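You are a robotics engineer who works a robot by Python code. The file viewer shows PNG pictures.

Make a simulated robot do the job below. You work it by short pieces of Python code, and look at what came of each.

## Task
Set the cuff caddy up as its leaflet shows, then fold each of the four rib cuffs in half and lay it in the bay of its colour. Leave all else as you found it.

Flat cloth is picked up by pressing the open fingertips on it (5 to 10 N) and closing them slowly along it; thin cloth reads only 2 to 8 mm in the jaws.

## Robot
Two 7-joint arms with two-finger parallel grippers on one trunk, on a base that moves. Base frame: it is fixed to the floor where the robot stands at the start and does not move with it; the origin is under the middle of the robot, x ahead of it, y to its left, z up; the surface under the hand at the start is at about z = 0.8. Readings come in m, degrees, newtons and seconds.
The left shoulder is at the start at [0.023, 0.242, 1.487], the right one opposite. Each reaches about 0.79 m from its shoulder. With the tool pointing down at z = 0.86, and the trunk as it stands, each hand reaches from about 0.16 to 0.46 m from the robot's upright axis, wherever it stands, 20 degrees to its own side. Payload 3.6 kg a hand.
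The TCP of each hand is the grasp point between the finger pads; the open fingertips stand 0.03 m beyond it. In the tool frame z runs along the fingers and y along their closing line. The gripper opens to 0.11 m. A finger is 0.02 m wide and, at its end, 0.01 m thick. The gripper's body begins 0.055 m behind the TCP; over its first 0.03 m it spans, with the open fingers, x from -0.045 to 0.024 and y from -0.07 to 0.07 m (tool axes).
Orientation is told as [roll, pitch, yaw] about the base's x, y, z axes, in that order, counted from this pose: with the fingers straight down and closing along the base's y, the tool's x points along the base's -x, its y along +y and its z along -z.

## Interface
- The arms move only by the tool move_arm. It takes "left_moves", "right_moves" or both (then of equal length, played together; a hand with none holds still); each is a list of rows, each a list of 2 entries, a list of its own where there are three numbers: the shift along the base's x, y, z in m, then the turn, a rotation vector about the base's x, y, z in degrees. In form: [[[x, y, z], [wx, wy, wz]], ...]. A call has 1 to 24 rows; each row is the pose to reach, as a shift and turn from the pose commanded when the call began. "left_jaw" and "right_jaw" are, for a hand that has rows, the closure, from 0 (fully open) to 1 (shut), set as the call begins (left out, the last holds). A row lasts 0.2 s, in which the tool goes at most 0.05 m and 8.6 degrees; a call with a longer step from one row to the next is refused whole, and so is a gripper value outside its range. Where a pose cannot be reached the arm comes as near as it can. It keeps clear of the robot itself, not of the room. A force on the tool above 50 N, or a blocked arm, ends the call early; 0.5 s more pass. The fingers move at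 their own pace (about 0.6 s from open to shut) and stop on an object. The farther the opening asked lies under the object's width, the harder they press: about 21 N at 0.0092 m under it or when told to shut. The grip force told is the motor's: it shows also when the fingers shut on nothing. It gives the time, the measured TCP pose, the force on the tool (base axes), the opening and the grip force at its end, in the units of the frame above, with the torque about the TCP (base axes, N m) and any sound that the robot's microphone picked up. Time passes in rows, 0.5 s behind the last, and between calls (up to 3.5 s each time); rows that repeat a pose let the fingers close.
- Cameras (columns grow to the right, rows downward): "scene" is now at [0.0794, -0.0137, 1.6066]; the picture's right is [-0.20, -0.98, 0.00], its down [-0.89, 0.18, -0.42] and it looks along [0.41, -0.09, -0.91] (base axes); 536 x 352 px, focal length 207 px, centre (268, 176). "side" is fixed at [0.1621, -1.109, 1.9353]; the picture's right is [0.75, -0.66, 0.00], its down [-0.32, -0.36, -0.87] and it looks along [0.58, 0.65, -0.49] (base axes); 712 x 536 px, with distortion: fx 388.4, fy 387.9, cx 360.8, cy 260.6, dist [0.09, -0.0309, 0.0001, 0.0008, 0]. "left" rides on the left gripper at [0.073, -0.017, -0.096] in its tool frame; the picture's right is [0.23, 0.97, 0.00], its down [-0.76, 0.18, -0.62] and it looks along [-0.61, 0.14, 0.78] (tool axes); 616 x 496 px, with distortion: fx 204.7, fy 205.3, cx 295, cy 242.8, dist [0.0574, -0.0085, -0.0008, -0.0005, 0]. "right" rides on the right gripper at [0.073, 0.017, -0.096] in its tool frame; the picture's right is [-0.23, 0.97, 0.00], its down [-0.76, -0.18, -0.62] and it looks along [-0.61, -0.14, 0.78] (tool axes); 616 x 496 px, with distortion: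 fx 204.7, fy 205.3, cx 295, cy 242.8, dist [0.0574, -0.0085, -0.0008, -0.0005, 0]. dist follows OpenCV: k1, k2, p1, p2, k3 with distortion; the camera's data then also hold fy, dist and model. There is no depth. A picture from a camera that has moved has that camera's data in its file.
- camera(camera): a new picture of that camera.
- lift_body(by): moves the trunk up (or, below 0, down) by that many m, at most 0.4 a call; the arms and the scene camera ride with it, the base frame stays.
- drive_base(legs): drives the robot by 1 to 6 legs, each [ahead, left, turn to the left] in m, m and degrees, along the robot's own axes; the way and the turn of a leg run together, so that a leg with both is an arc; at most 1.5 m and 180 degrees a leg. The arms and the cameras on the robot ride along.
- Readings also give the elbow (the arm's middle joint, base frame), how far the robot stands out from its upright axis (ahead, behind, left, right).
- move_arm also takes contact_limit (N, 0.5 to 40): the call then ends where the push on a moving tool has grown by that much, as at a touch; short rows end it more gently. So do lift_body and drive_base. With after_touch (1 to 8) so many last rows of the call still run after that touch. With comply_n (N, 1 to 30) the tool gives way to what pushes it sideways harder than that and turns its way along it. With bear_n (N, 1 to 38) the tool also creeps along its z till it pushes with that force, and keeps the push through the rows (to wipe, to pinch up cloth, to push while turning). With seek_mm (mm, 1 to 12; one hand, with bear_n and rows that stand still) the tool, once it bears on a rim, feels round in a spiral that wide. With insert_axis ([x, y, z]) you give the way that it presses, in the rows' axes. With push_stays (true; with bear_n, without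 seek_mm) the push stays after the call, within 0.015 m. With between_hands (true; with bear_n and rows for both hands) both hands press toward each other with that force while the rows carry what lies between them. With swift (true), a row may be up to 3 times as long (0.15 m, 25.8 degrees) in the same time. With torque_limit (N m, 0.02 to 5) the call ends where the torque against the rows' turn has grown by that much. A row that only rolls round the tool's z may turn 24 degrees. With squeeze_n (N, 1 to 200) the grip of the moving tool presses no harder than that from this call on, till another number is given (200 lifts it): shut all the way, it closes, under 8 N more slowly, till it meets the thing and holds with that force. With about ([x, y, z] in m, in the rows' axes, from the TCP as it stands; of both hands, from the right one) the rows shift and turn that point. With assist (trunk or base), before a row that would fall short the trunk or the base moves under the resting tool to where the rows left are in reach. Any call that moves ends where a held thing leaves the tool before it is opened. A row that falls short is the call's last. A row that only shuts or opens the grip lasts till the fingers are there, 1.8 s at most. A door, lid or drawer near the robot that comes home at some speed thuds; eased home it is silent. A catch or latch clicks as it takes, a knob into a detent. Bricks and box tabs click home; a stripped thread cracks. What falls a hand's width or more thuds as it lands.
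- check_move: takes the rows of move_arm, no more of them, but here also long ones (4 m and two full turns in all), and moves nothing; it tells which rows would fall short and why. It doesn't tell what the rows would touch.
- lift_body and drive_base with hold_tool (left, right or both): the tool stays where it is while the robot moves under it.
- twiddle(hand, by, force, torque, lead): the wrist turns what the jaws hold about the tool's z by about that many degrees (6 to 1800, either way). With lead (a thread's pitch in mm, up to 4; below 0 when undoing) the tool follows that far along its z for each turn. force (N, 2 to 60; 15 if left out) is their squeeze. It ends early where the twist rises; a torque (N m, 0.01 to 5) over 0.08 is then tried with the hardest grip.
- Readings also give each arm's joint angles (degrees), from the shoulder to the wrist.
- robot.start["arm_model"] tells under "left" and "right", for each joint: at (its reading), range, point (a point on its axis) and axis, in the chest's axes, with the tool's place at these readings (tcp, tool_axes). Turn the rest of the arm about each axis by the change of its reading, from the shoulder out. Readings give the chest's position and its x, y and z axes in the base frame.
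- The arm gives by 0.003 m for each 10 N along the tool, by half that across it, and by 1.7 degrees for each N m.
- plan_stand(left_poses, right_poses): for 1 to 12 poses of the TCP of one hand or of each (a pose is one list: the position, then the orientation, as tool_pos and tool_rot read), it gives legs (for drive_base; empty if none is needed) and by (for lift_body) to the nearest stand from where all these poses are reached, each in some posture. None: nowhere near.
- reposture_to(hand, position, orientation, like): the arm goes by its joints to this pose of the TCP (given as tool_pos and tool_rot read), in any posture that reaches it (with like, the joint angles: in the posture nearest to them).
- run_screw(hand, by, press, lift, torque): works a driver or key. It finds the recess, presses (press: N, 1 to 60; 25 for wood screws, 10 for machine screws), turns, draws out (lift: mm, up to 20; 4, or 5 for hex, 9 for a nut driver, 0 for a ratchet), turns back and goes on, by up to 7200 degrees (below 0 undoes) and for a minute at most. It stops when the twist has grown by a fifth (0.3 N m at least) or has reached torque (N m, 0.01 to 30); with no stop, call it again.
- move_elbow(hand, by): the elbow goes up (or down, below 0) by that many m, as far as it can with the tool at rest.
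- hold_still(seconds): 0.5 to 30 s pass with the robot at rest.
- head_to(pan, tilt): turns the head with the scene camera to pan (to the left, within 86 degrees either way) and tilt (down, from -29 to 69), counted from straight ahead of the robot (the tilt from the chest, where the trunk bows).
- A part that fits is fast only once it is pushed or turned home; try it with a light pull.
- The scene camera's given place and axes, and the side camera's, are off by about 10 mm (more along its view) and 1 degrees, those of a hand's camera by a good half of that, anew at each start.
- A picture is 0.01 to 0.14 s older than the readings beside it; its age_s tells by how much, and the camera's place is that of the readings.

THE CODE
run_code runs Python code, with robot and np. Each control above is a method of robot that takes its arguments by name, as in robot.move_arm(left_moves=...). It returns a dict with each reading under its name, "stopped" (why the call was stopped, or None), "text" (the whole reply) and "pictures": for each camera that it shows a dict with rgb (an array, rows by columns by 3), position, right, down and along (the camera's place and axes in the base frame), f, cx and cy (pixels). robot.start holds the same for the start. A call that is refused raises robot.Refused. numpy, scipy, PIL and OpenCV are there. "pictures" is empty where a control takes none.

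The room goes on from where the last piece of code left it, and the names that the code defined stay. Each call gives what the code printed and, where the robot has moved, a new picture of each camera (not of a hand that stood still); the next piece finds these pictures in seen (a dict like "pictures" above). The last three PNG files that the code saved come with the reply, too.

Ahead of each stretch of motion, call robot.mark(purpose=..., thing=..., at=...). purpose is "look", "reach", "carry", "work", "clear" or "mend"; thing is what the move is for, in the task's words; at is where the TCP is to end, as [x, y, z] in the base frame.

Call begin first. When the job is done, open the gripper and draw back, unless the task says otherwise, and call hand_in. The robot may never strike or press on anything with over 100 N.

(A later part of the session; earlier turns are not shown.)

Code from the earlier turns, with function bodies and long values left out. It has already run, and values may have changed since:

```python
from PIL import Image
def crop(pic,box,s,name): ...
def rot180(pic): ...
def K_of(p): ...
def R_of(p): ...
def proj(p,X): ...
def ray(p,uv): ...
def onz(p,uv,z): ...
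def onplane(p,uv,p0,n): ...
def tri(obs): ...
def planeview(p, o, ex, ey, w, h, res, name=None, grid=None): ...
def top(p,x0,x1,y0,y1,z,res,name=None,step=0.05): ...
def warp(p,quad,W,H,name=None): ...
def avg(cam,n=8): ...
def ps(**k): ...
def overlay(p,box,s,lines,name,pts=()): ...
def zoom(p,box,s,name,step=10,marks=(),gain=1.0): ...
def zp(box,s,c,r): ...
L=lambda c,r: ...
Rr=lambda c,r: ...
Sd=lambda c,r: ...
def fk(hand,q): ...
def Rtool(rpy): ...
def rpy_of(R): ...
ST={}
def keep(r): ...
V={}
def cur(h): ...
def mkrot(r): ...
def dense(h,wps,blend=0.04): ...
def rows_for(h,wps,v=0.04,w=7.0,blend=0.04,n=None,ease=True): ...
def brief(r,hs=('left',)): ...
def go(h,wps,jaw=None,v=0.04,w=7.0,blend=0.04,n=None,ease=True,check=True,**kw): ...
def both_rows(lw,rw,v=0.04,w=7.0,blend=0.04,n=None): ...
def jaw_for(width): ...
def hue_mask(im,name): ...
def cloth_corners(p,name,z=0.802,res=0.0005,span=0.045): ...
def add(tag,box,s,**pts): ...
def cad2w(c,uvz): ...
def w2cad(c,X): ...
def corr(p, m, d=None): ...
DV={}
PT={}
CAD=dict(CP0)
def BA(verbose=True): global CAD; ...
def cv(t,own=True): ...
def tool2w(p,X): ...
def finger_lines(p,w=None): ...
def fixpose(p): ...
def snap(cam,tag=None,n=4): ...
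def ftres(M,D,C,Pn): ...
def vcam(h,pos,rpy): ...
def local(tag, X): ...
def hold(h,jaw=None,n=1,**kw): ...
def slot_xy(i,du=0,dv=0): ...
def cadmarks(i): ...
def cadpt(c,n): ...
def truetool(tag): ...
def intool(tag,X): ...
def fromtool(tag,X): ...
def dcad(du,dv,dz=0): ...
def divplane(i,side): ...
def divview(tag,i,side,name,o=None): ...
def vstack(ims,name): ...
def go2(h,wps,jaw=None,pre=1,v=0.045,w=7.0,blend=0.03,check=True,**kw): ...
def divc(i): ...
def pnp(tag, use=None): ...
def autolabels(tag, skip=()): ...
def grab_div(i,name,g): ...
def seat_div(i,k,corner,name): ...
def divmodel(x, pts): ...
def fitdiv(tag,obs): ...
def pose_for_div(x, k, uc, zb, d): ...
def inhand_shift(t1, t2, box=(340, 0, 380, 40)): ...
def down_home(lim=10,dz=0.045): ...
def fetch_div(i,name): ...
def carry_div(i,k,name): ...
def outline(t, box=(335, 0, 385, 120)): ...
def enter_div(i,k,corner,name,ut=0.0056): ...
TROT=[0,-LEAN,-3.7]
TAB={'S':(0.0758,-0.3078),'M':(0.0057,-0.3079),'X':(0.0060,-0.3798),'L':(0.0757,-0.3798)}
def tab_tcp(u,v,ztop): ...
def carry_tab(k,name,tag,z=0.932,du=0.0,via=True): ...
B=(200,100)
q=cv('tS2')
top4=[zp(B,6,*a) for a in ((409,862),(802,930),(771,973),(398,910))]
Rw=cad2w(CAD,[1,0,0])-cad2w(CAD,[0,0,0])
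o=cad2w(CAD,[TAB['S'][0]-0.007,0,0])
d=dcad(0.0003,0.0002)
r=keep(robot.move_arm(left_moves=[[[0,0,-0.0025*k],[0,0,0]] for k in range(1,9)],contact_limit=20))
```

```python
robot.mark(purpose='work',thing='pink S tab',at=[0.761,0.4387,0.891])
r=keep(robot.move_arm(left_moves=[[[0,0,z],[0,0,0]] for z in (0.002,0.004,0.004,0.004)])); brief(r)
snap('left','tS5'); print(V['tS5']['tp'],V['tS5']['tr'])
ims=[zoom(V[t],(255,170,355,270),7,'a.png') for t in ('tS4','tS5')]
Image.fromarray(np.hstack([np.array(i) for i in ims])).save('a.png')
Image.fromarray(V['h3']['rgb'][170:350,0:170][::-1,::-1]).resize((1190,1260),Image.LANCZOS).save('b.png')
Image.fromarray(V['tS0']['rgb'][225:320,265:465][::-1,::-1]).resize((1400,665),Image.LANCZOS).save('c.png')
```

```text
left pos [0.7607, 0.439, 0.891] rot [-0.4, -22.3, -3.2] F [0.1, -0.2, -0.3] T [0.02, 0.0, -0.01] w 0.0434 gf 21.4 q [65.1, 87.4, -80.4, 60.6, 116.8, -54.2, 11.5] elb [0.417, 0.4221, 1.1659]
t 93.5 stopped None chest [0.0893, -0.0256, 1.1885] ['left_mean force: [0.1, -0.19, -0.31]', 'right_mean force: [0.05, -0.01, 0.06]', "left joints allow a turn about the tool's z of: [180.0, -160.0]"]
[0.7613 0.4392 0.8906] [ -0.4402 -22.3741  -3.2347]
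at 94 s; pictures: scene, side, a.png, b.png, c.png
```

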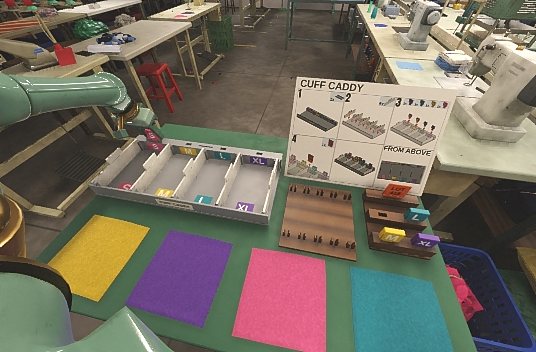

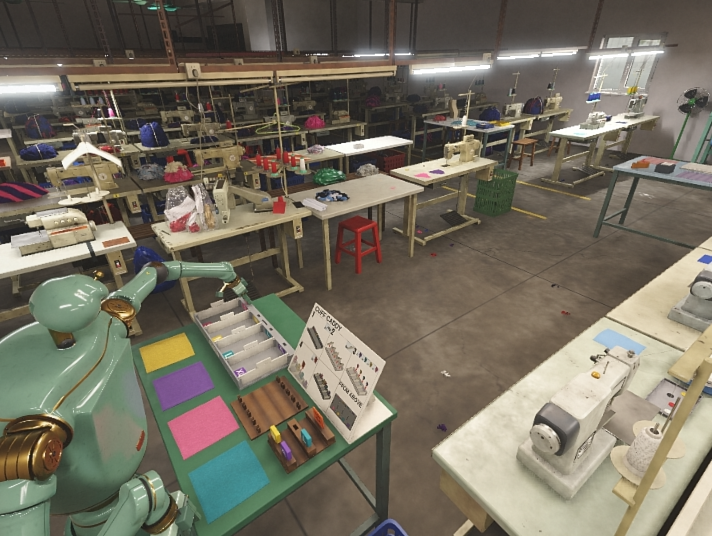

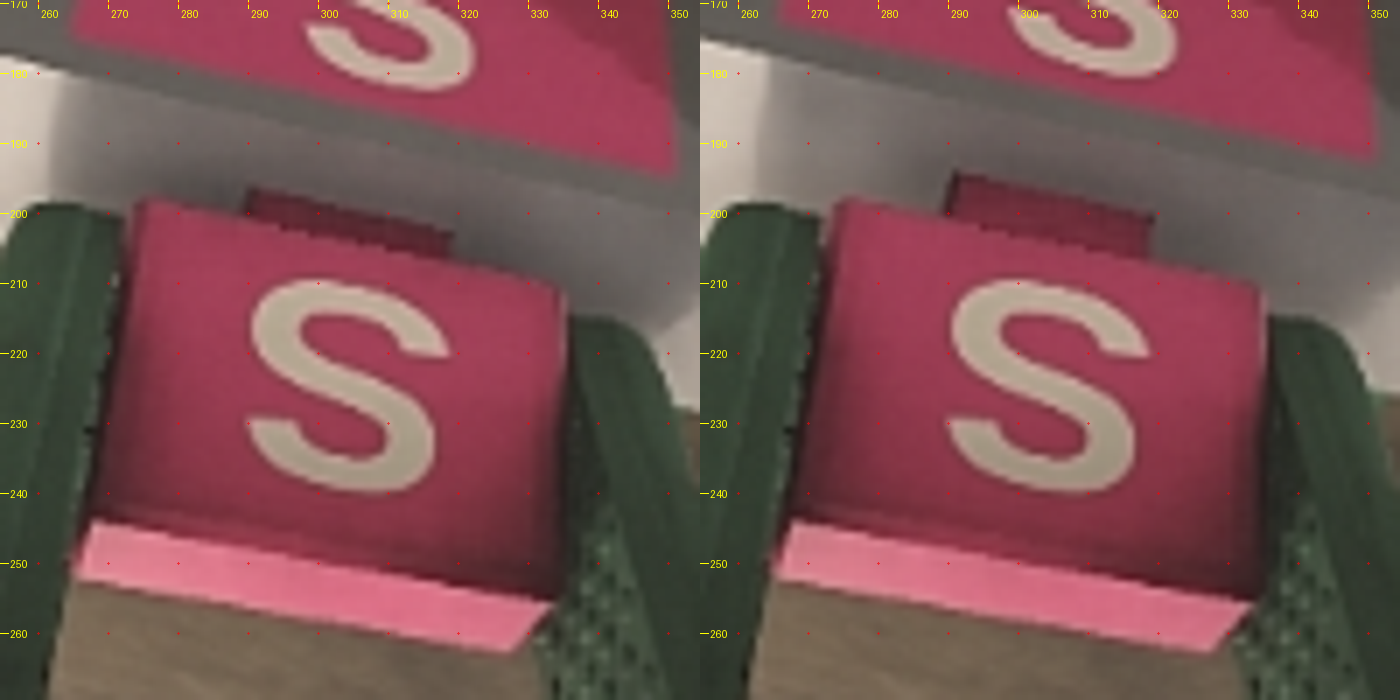

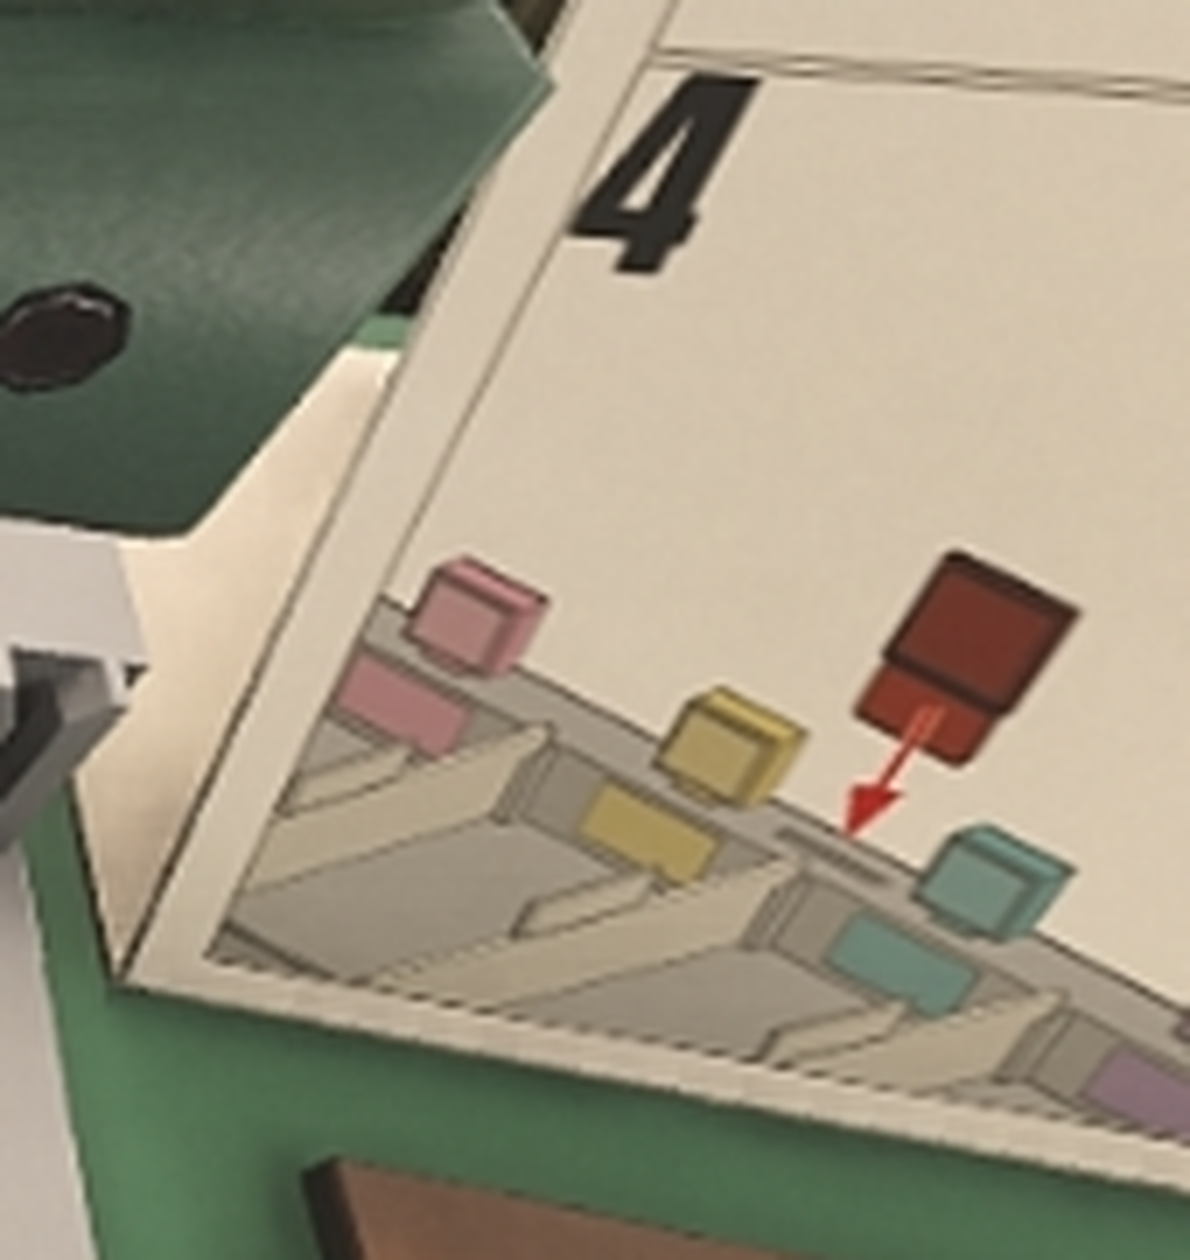

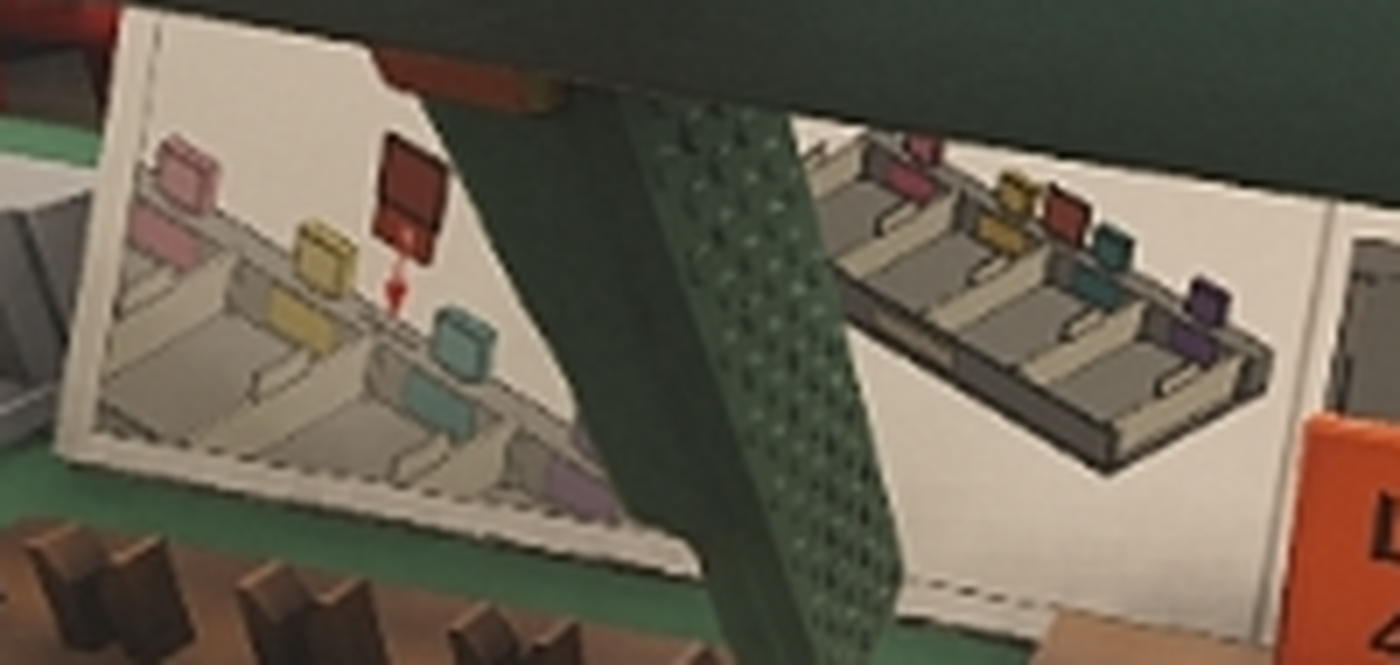

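```python
robot.mark(purpose='carry',thing='pink S tab',at=[0.761,0.4387,0.888])
r=keep(robot.move_arm(left_moves=[[[0,0,-0.0042],[0,0,0]]])); brief(r)
def to_tab(key,name,tag,ztop=0.8743,width=0.058,uv=None):
    g=tab_tcp(*(uv or TAB[key]),ztop)+[0.0003,-0.0004,0.0005]; p0,_=cur('left')
    robot.mark(purpose='reach',thing=name,at=g.tolist())
    wps=[([p0[0]-0.008,p0[1],0.955],None)]+([([0.63,0.03,0.96],None)] if p0[1]>0.1 else [([0.63,-0.03,0.96],None)])+[(g+[-0.010,0,0.065],TROT),(g+[-0.010,0,0.04],None)]
    go2('left',wps,jaw=jaw_for(width),blend=0.022,v=0.047)
    snap('left',tag); print(V[tag]['tp'],V[tag]['tr'])
    p=cv(tag,False)
    overlay(p,(130,60,470,330),4,[(l,'red') for l in finger_lines(p)],'a.png',[(PT[n],n) for n in PT if '_' in n or n[0]=='b'])
to_tab('M','yellow M tab','tM0')
```

```text
left pos [0.7604, 0.4386, 0.8884] rot [-0.4, -22.5, -3.2] F [-0.4, 0.0, 2.6] T [-0.05, -0.02, -0.02] w 0.0434 gf 20.3 q [64.7, 87.1, -80.6, 60.3, 117.0, -53.5, 11.0] elb [0.4178, 0.421, 1.1651]
t 94.1 stopped None chest [0.0887, -0.026, 1.1886] ["left joints allow a turn about the tool's z of: [180.0, -160.0]"]
left pos [0.4781, -0.2975, 0.9141] rot [0.3, -21.4, -3.8] F [-0.2, -0.4, 0.0] T [0.03, -0.03, 0.0] w 0.0583 gf 0.1 q [82.2, -1.6, -86.8, 75.7, 91.4, -116.3, 141.5] elb [0.467, -0.01, 1.1019]
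t 99.0 stopped None chest [0.0889, -0.0263, 1.1896] ["left joints allow a turn about the tool's z of: [310.0, -30.0]"]
[ 0.4786 -0.2976  0.9136] [  0.2755 -21.4591  -3.8112]
at 99 s; pictures: scene, left, side, a.png
```

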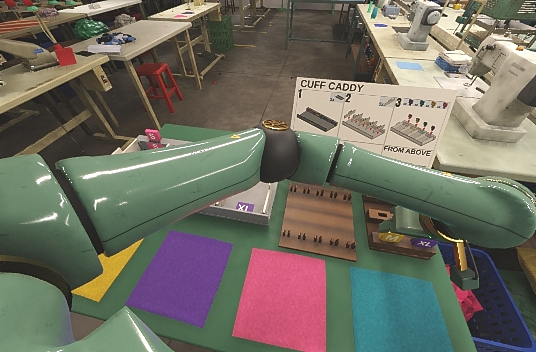

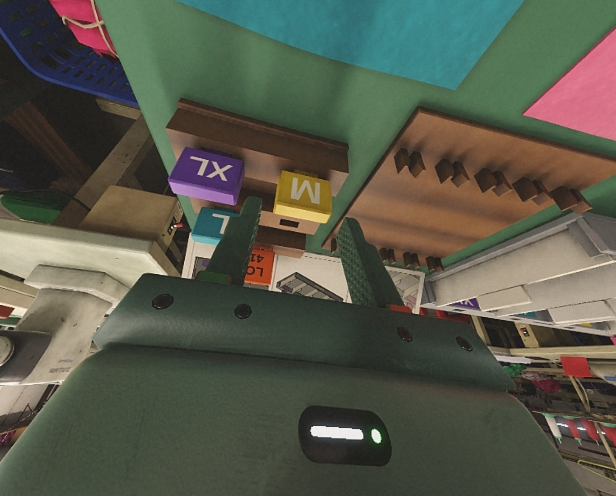

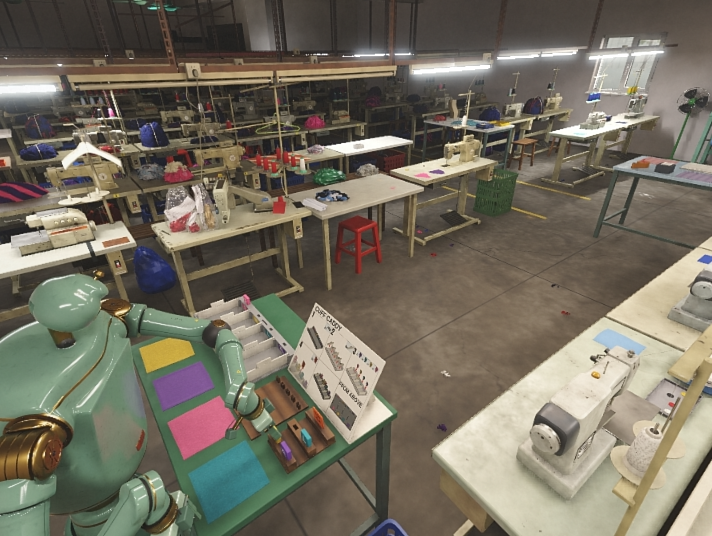

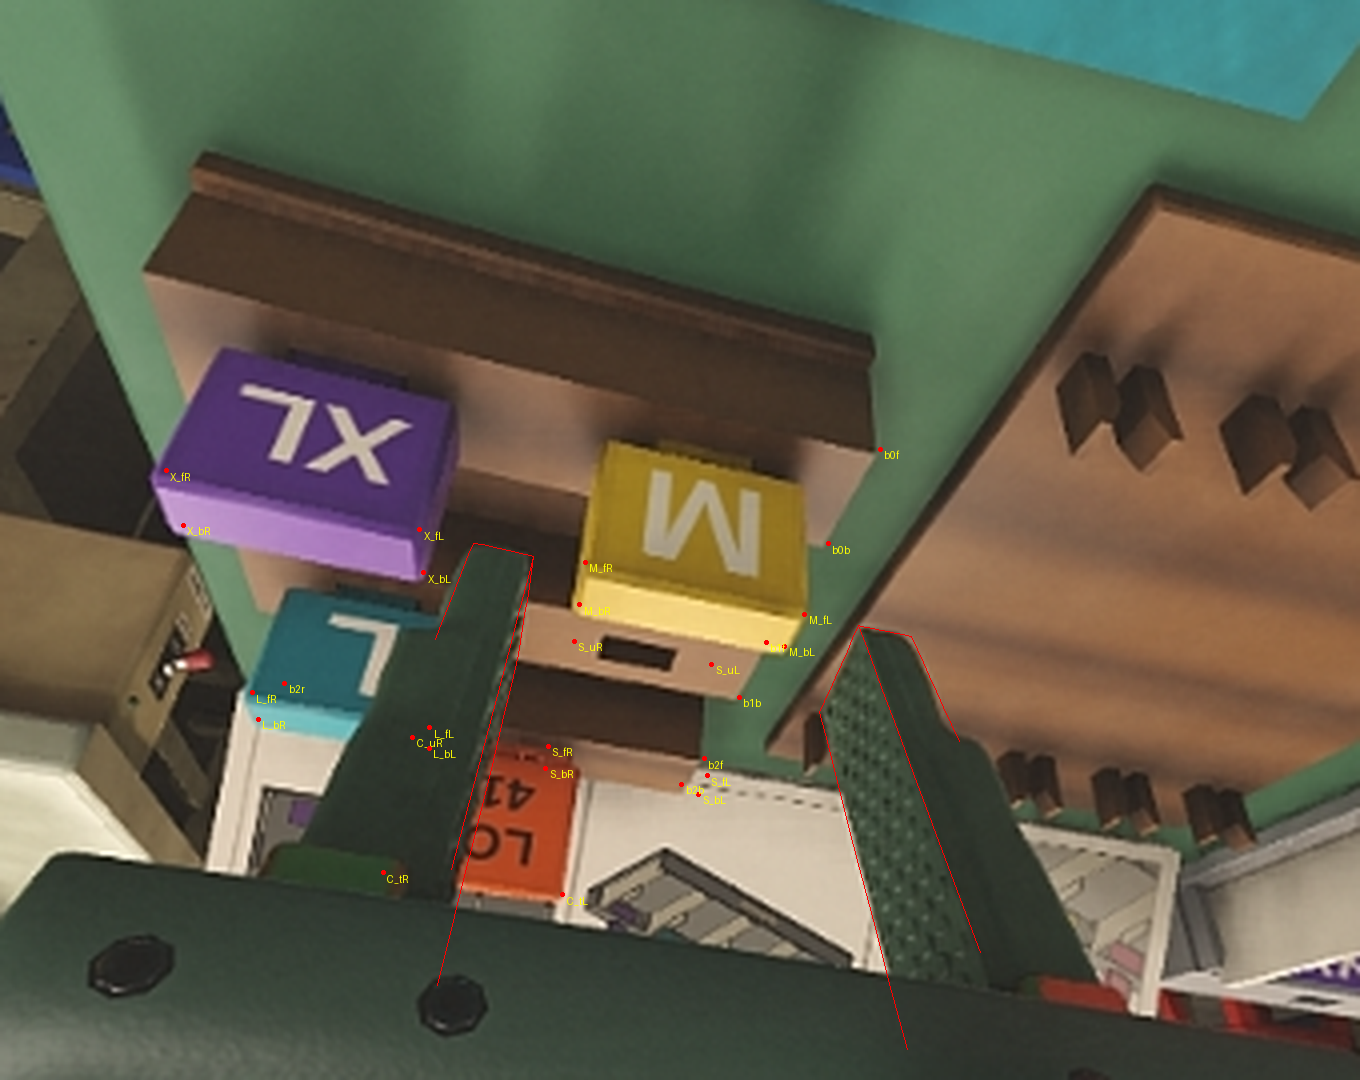

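```python
def grip_tab(key,name,tag,d=(-0.0003,0.0007,-0.0008)):
    g=tab_tcp(*TAB[key],0.8743)-np.array(d)
    robot.mark(purpose='reach',thing=name,at=g.tolist())
    go('left',[(g,TROT)],v=0.02); hold('left',1.0)
    snap('left',tag); print(V[tag]['tp'],V[tag]['tr'],'aim',g)
    assert 0.04<ST['left_gripper_width']<0.047
grip_tab('M','yellow M tab','tM1')
carry_tab(2,'yellow M tab','tM2',z=0.926)
zoom(V['tM2'],(200,100,420,300),6,'a.png')
overlay(cv('tM2',False),(0,0,616,330),2.3,[],'b.png',cadmarks(3)+[(cadpt(CAD,n),n) for n in ('sk1','sk2','sk3','slotR','slotL','brTL')])
```

```text
left pos [0.4873, -0.2967, 0.8749] rot [-0.1, -22.0, -3.6] F [0.3, -0.4, 0.0] T [0.04, 0.02, 0.01] w 0.0583 gf 0.1 q [78.1, -1.7, -88.1, 72.1, 83.9, -110.0, 136.9] elb [0.4601, -0.0069, 1.0811]
t 100.6 stopped None chest [0.0889, -0.0263, 1.1896] ["left joints allow a turn about the tool's z of: [310.0, -30.0]"]
left pos [0.4878, -0.2967, 0.8751] rot [0.0, -22.0, -3.6] F [0.2, -0.4, 1.3] T [0.04, -0.01, 0.01] w 0.0434 gf 20.8 q [78.1, -1.7, -88.0, 72.0, 83.9, -110.0, 136.8] elb [0.4601, -0.0069, 1.0811]
t 101.6 stopped None chest [0.0888, -0.0263, 1.1896] ['left_mean force: [0.11, -0.38, 0.84]', 'right_mean force: [0.18, -0.32, 0.49]', "left joints allow a turn about the tool's z of: [310.0, -30.0]"]
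[ 0.4885 -0.2967  0.8746] [ -0.061  -22.0167  -3.6616] aim [ 0.4884 -0.2975  0.8756]
left pos [0.751, 0.3124, 0.9258] rot [-0.1, -22.0, -3.6] F [0.0, -0.3, -0.2] T [0.04, 0.0, 0.0] w 0.0434 gf 20.8 q [62.7, 87.5, -67.9, 85.2, 97.3, -66.3, 46.3] elb [0.4183, 0.421, 1.171]
t 106.4 stopped None chest [0.0892, -0.0262, 1.1882] ["left joints allow a turn about the tool's z of: [210.0, -120.0]"]
[0.7516 0.3125 0.9254] [ -0.1256 -22.0295  -3.6734]
['wl1TR', 'wl2BR', 'wl2BL', 'wl2TL', 'wl2TR', 'wl3BR', 'wl3BL', 'wl3TL', 'wl3TR']
at 106 s; pictures: scene, left, side, a.png, b.png
```

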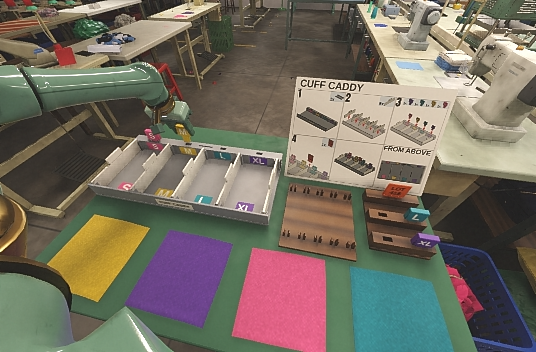

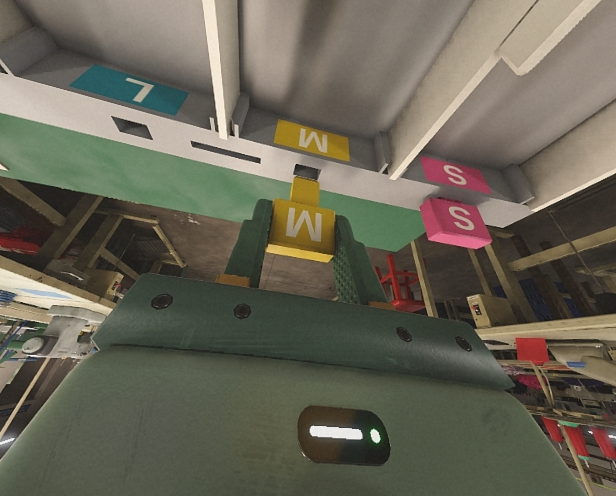

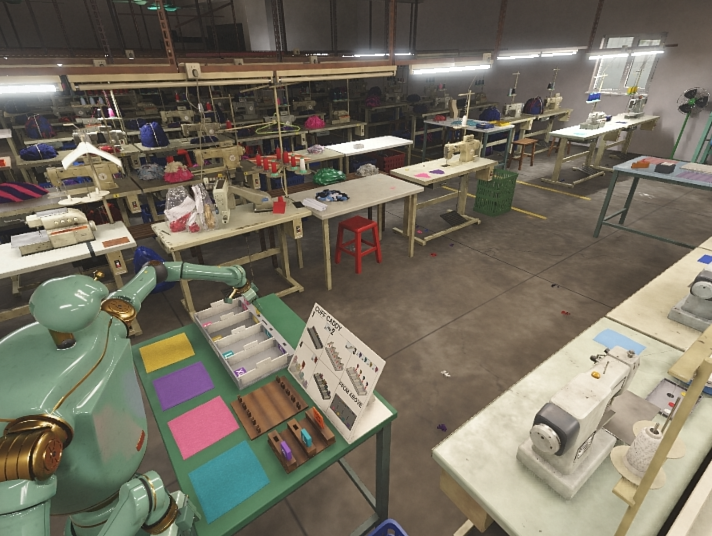

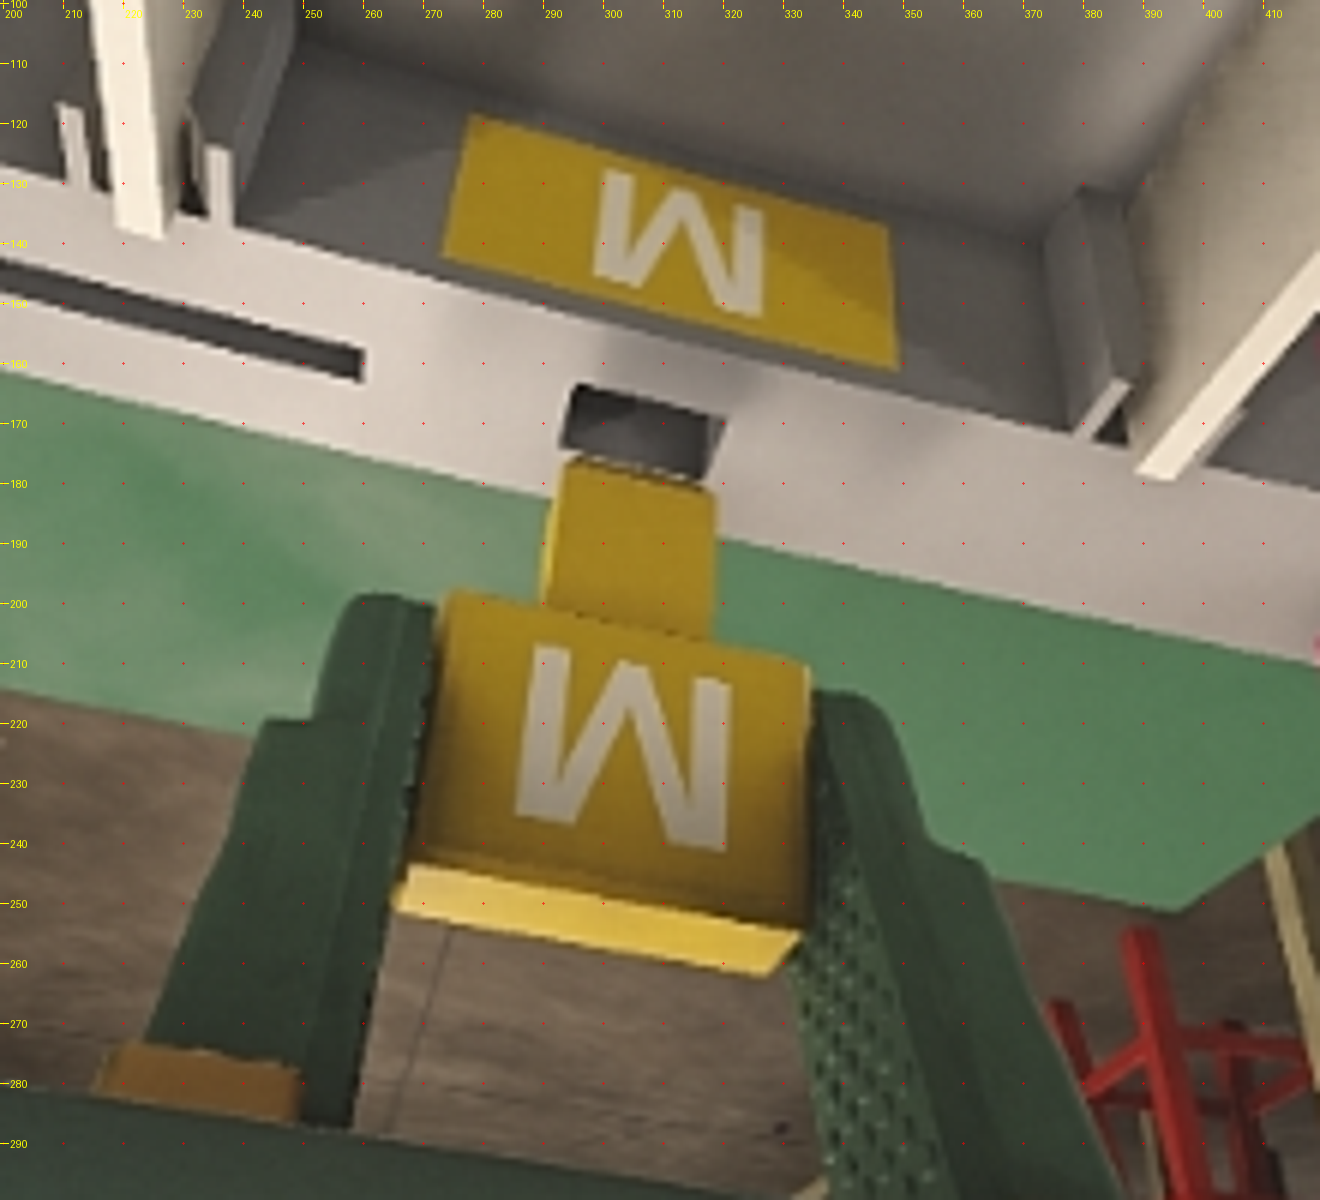

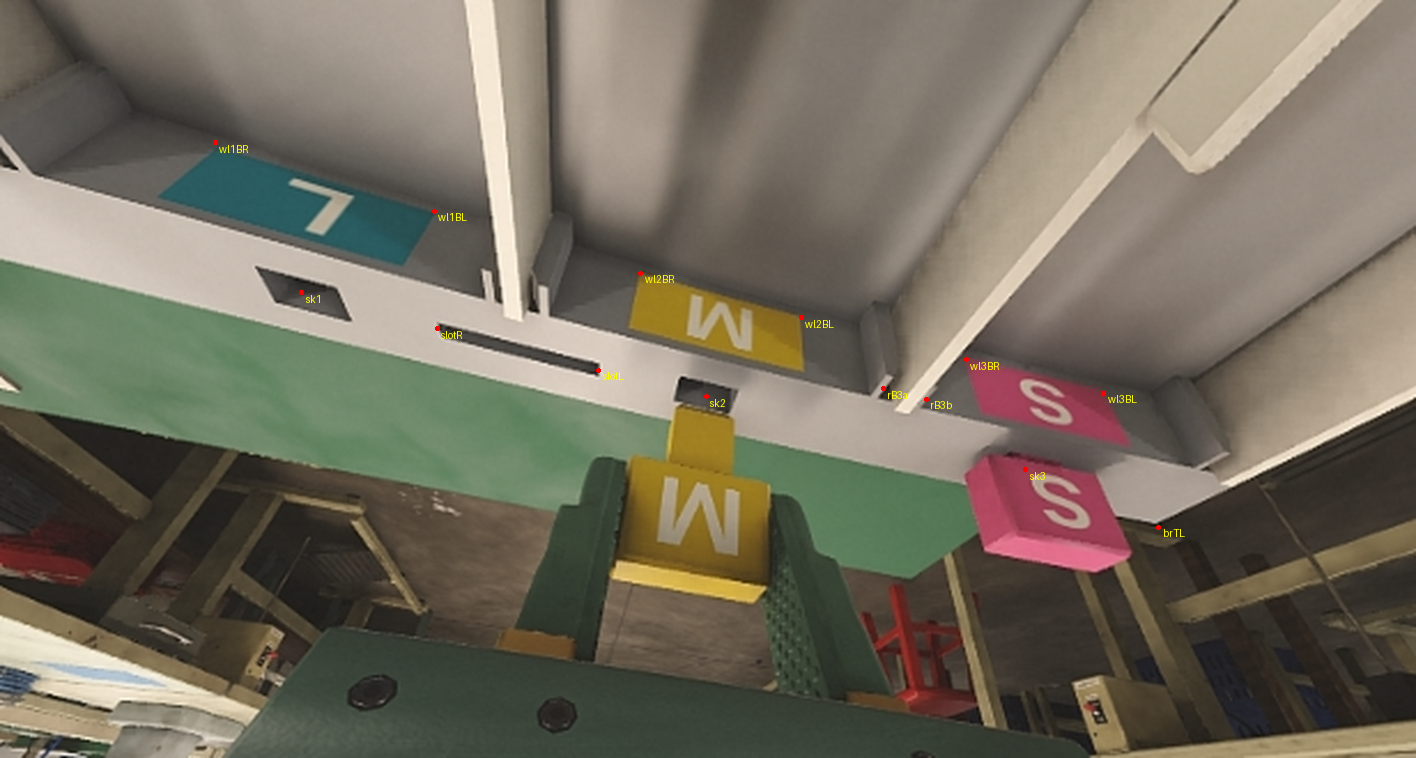

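```python
def seat_tab(tag,k,name,ut=0.2229,vc=None,zend=0.878,lim=12):
    pnp(tag); t,R=truetool(tag); c=w2cad(CAD,t); tip=w2cad(CAD,t+R@(Rtool(TROT).T@[0.0067,0,-0.062]))
    vc=(k+0.5)*CAD['p'] if vc is None else vc
    du=ut+0.0067-tip[0]; dv=vc-tip[1]-0.0003; print('tool',c,'tip',tip,'du,dv',du,dv); assert abs(du)<0.003 and abs(dv)<0.003
    d=dcad(du,dv); z0=V[tag]['tp'][2]
    robot.mark(purpose='carry',thing=name,at=(V[tag]['tp']+d).tolist()[:2]+[0.889])
    zs=np.r_[0.005,np.linspace(0.012,z0-zend,5)]
    r=keep(robot.move_arm(left_moves=[[[d[0],d[1],-z],[0,0,0]] for z in zs],contact_limit=lim)); brief(r)
    snap('left',tag+'s'); print(V[tag+'s']['tp'],V[tag+'s']['tr'])
    zoom(V[tag+'s'],(200,100,420,300),6,'a.png')
add('tM2',B,6,sk2=(642,433),slotL=(365,366),rB2a=(75,143),rB2b=(220,185))
add('tM2',(0,0),2.3,sk1=(303,293),slotR=(440,328),brTL=(1157,523))
seat_tab('tM2',2,'yellow M tab',ut=0.2227)
```

```text
tM2 d [-0.6 -0.2  1.3] [ 0.13 -0.01 -0.19] rms 0.33 16
tool [0.222  0.317  0.9267] tip [0.2287 0.3174 0.8647] du,dv 0.0007085006920612147 -0.0004170495115902503
left pos [0.7522, 0.3121, 0.8901] rot [-0.1, -22.2, -3.6] F [0.1, 0.9, 4.0] T [0.03, -0.05, -0.01] w 0.0434 gf 21.3 q [59.2, 85.0, -69.4, 82.3, 94.4, -59.9, 44.9] elb [0.4251, 0.4149, 1.159]
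t 108.9 stopped stopped in row 6 (left hand): the force on the tool changed by as much as was asked; the commanded pose now lies on the row's line, as far along as the tool got chest [0.0887, -0.0264, 1.1879] ["left joints allow a turn about the tool's z of: [210.0, -120.0]", "stopped in row 6 (left hand): the force on the tool changed by as much as was asked; the commanded pose now lies on the row's line, as far along as the tool got"]
[0.7528 0.312  0.8897] [ -0.1062 -22.1744  -3.6388]
at 109 s; pictures: scene, left, side, a.png
```

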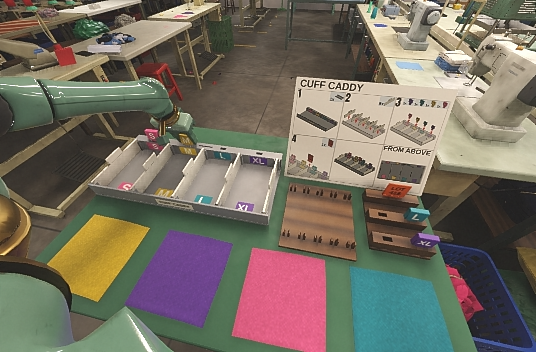

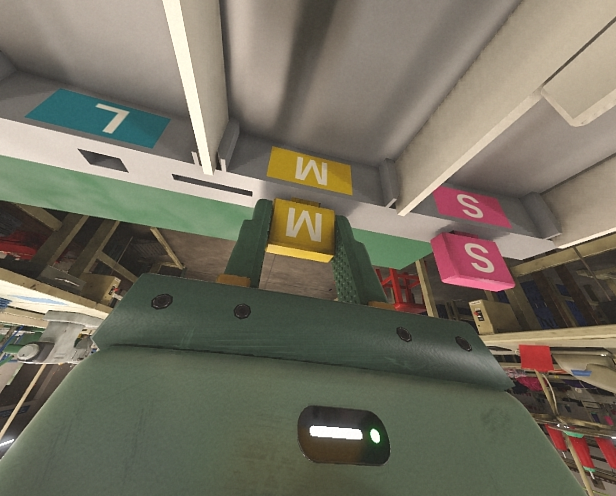

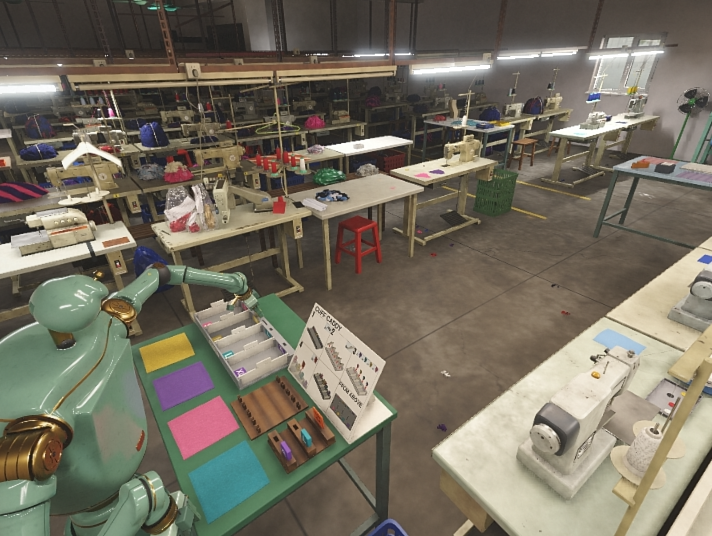

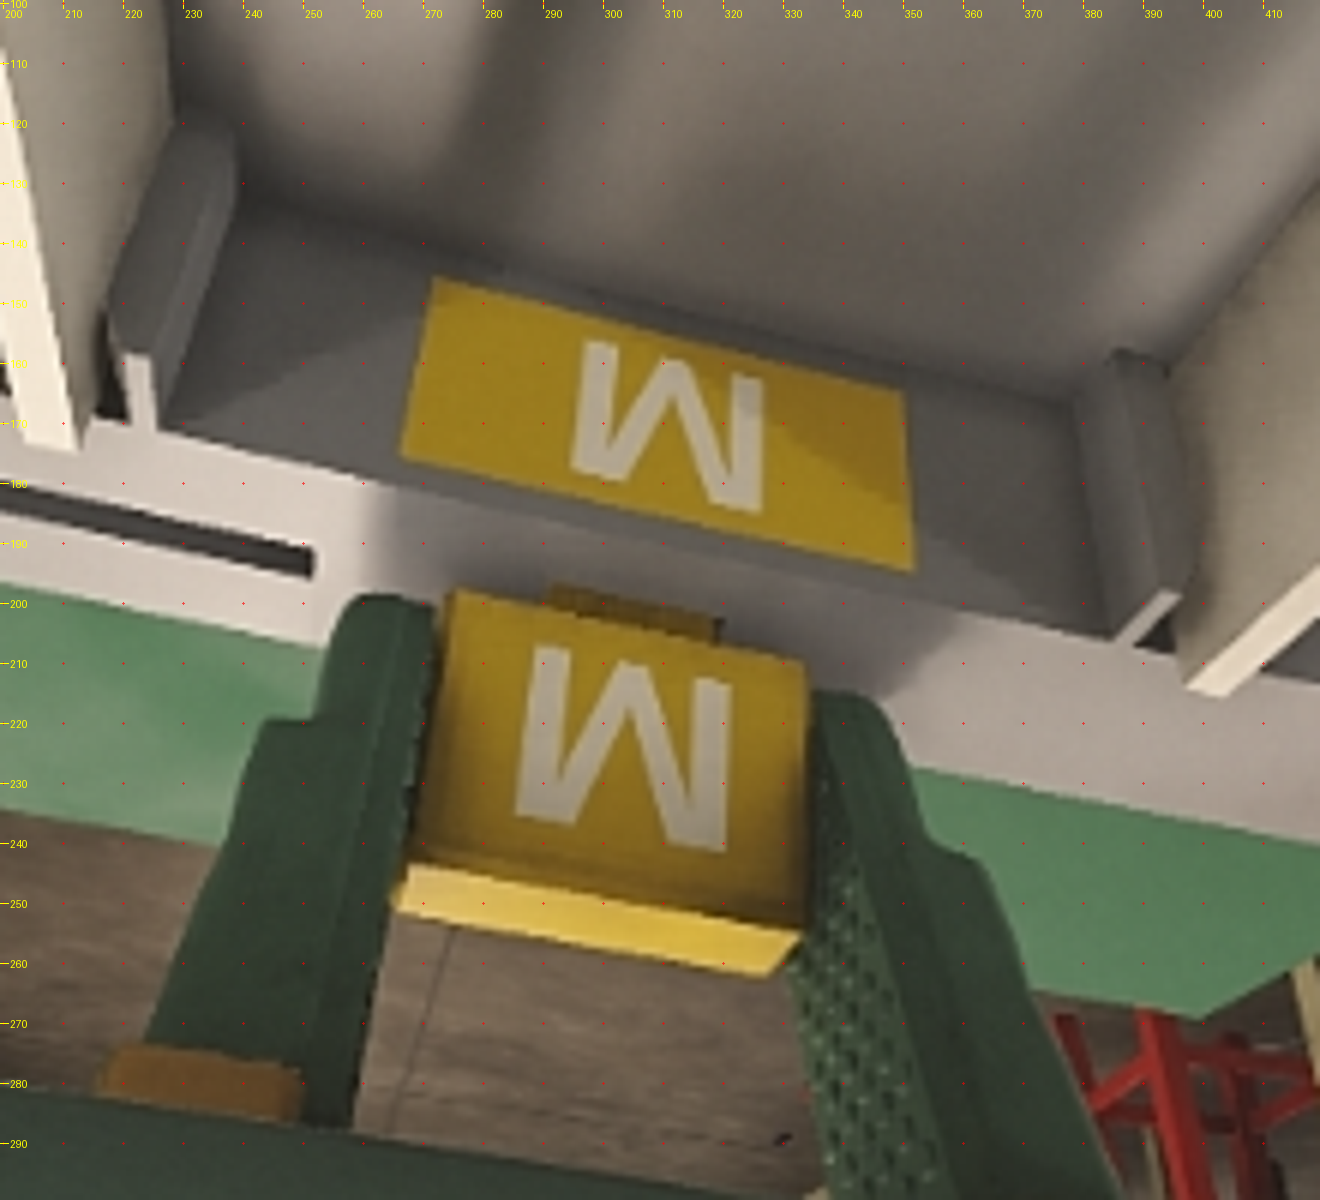

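```python
def step_world(dx,dy,turn=0,**kw):
    h=np.radians(ST['robot x, y, heading'][2])
    leg=[dx*np.cos(h)+dy*np.sin(h),-dx*np.sin(h)+dy*np.cos(h),turn]
    r=keep(robot.drive_base(legs=[[float(a) for a in leg]],**kw)); brief(r,('left','right')); print(r['robot x, y, heading']); return r
g=tab_tcp(*TAB['L'],0.8743); p0,_=cur('left')
robot.mark(purpose='reach',thing='teal L tab',at=g.tolist())
go2('left',[([p0[0]-0.008,p0[1],0.955],None),([0.63,0.0,0.96],None),(g+[-0.010+0.005,0.075,0.06],TROT)],jaw=jaw_for(0.058),blend=0.022,v=0.047)
step_world(-0.005,-0.075)
snap('left','tL0'); print(V['tL0']['tp'],V['tL0']['tr'],g)
p=cv('tL0',False)
overlay(p,(130,60,470,330),4,[(l,'red') for l in finger_lines(p)],'a.png',[(PT[n],n) for n in PT if n[:2] in('L_','X_','C_') or n[0]=='b'])
```

```text
left pos [0.548, -0.298, 0.9333] rot [0.1, -22.0, -3.9] F [-0.7, 0.1, 0.4] T [-0.01, -0.07, -0.03] w 0.0583 gf 0.1 q [81.8, -0.1, -78.4, 66.7, 86.2, -114.9, 127.4] elb [0.473, -0.0039, 1.101]
t 114.6 stopped None chest [0.0894, -0.0265, 1.1877] ["left joints allow a turn about the tool's z of: [300.0, -40.0]"]
left pos [0.5427, -0.372, 0.9343] rot [0.0, -22.0, -3.9] F [-0.2, -0.2, 0.0] T [0.04, -0.04, -0.02] w 0.0583 gf 0.0 q [81.8, -0.1, -78.4, 66.8, 86.2, -115.0, 127.5] elb [0.468, -0.0792, 1.1019]
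right pos [0.1748, -0.5351, 0.9354] rot [-0.1, -14.8, -30.1] F [-0.3, 0.6, 0.3] T [-0.06, -0.04, -0.01] w 0.11 gf 0.0 q [7.9, 38.9, 7.0, 141.4, 151.7, 163.7, 135.1] elb [-0.098, -0.5048, 0.944]
t 115.7 stopped None chest [0.0838, -0.1001, 1.1878] []
[0.045, -0.0784, -30.1]
[ 0.5433 -0.3718  0.934 ] [ -0.0081 -22.0679  -3.9227] [ 0.5532 -0.3731  0.8748]
at 116 s; pictures: scene, right, left, side, a.png
```

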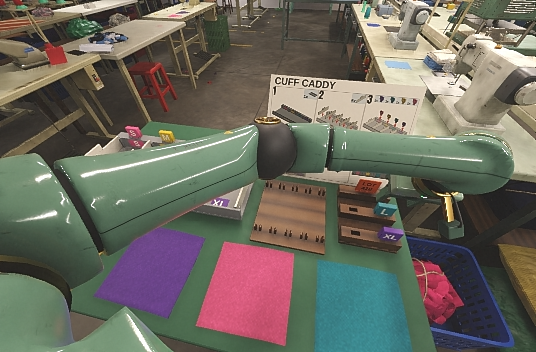

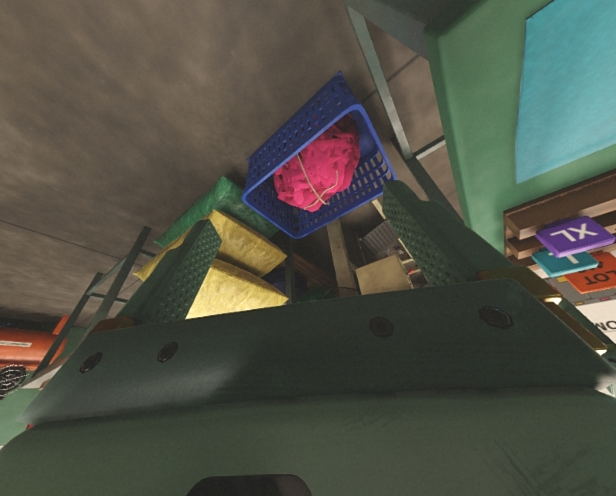

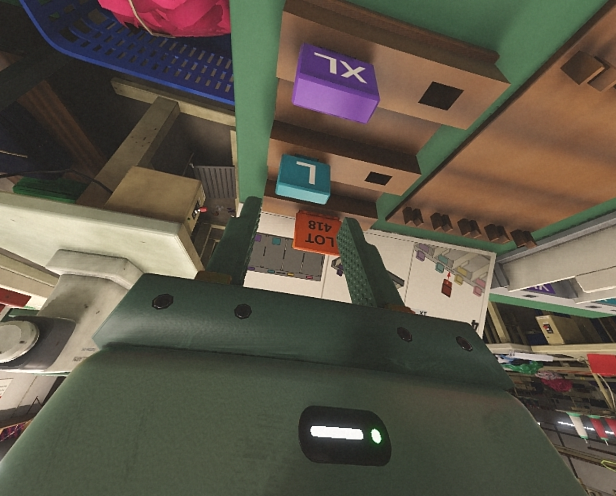

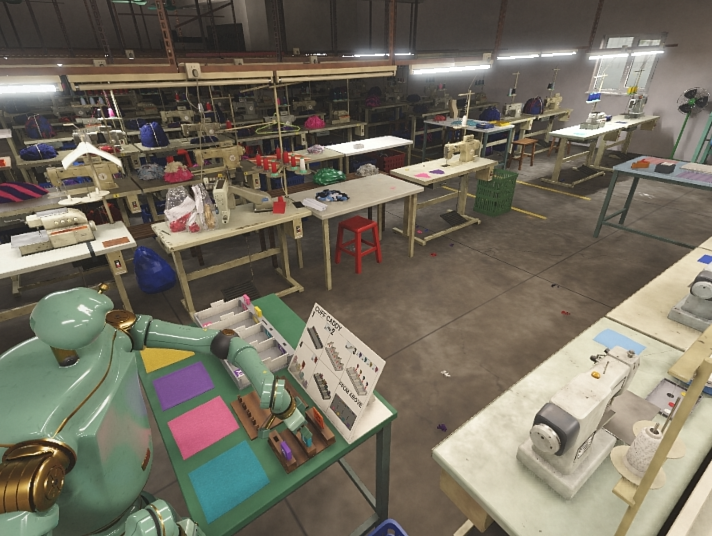

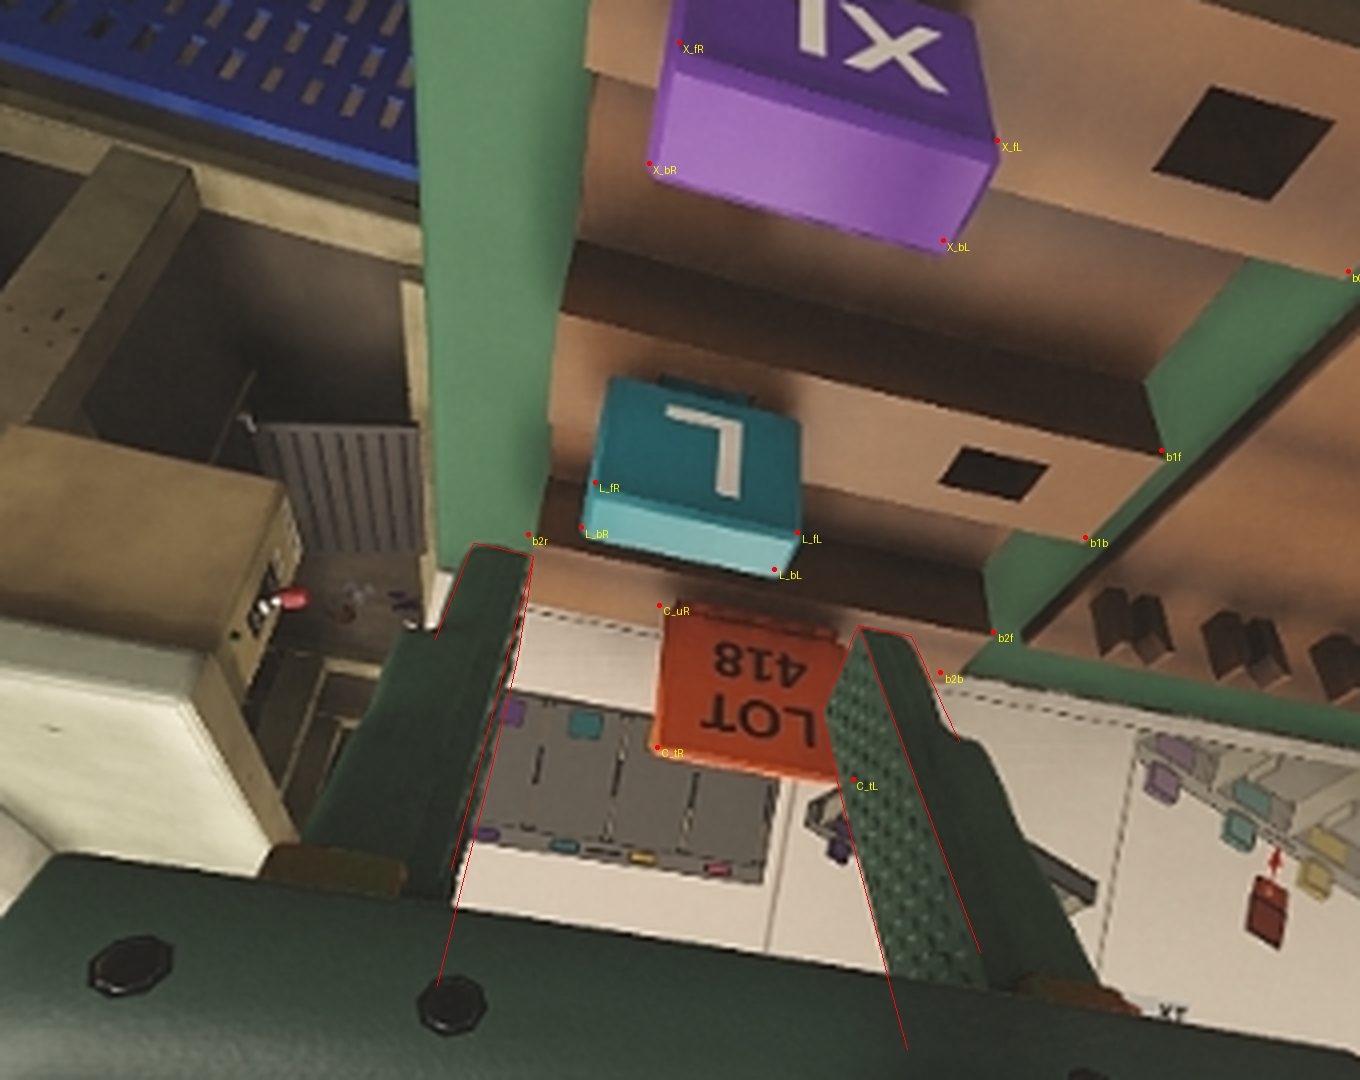

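```python
add('tL0',(130,60),4,L_fR=(592,494),L_fL=(795,541),L_bR=(585,534),L_bL=(776,577),X_fR=(673,68),X_fL=(990,160),X_bR=(653,176),X_bL=(938,250),b1f=(1162,457),b1b=(1085,542),b0b=(1346,277),b2f=(994,637),b2r=(531,543),C_tR=(651,752))
pnp('tL0')
grip_tab('L','teal L tab','tL1',d=np.clip(DV['tL0'][:3],-0.001,0.001))
carry_tab(1,'teal L tab','tL2',z=0.926)
zoom(V['tL2'],(200,100,420,300),6,'a.png')
overlay(cv('tL2',False),(0,0,616,330),2.3,[],'b.png',cadmarks(1)+[(cadpt(CAD,n),n) for n in ('sk1','sk0','slotR','slotL','brTR')])
```

```text
tL0 d [-1.7 -0.1 -0.7] [-0.04 -0.03 -0.34] rms 0.74 14
left pos [0.5536, -0.3742, 0.875] rot [0.2, -21.9, -3.9] F [0.2, -0.3, 0.2] T [0.02, 0.02, 0.0] w 0.0583 gf 0.0 q [76.9, -1.8, -80.2, 59.1, 77.2, -104.4, 119.9] elb [0.454, -0.0821, 1.0762]
t 116.8 stopped None chest [0.0841, -0.1018, 1.1881] ["left joints allow a turn about the tool's z of: [290.0, -50.0]"]
left pos [0.554, -0.3746, 0.8752] rot [0.2, -21.9, -3.9] F [0.0, -0.1, 0.2] T [0.04, -0.01, 0.0] w 0.0434 gf 21.4 q [76.9, -1.9, -80.1, 58.8, 77.2, -104.4, 119.7] elb [0.454, -0.083, 1.076]
t 117.9 stopped None chest [0.084, -0.1017, 1.1881] ['left_mean force: [0.03, -0.14, 0.2]', 'right_mean force: [0.19, -0.1, 0.08]', "left joints allow a turn about the tool's z of: [290.0, -50.0]"]
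[ 0.5546 -0.3745  0.875 ] [  0.2022 -21.903   -3.9776] aim [ 0.5542 -0.373   0.8755]
left pos [0.7426, 0.1867, 0.9262] rot [0.0, -22.1, -3.3] F [-0.2, -0.2, 0.0] T [0.02, -0.03, -0.01] w 0.0434 gf 21.1 q [58.5, 83.4, -60.8, 90.1, 92.2, -72.1, 57.5] elb [0.425, 0.3339, 1.1568]
t 121.9 stopped None chest [0.084, -0.1012, 1.1882] ["left joints allow a turn about the tool's z of: [230.0, -110.0]"]
[0.7434 0.1868 0.9257] [ -0.0761 -22.1722  -3.3567]
['wl0TL', 'wl1TR', 'wl2BR', 'wl2BL', 'wl2TL', 'wl2TR', 'wl3TL']
at 122 s; pictures: scene, left, side, a.png, b.png
```

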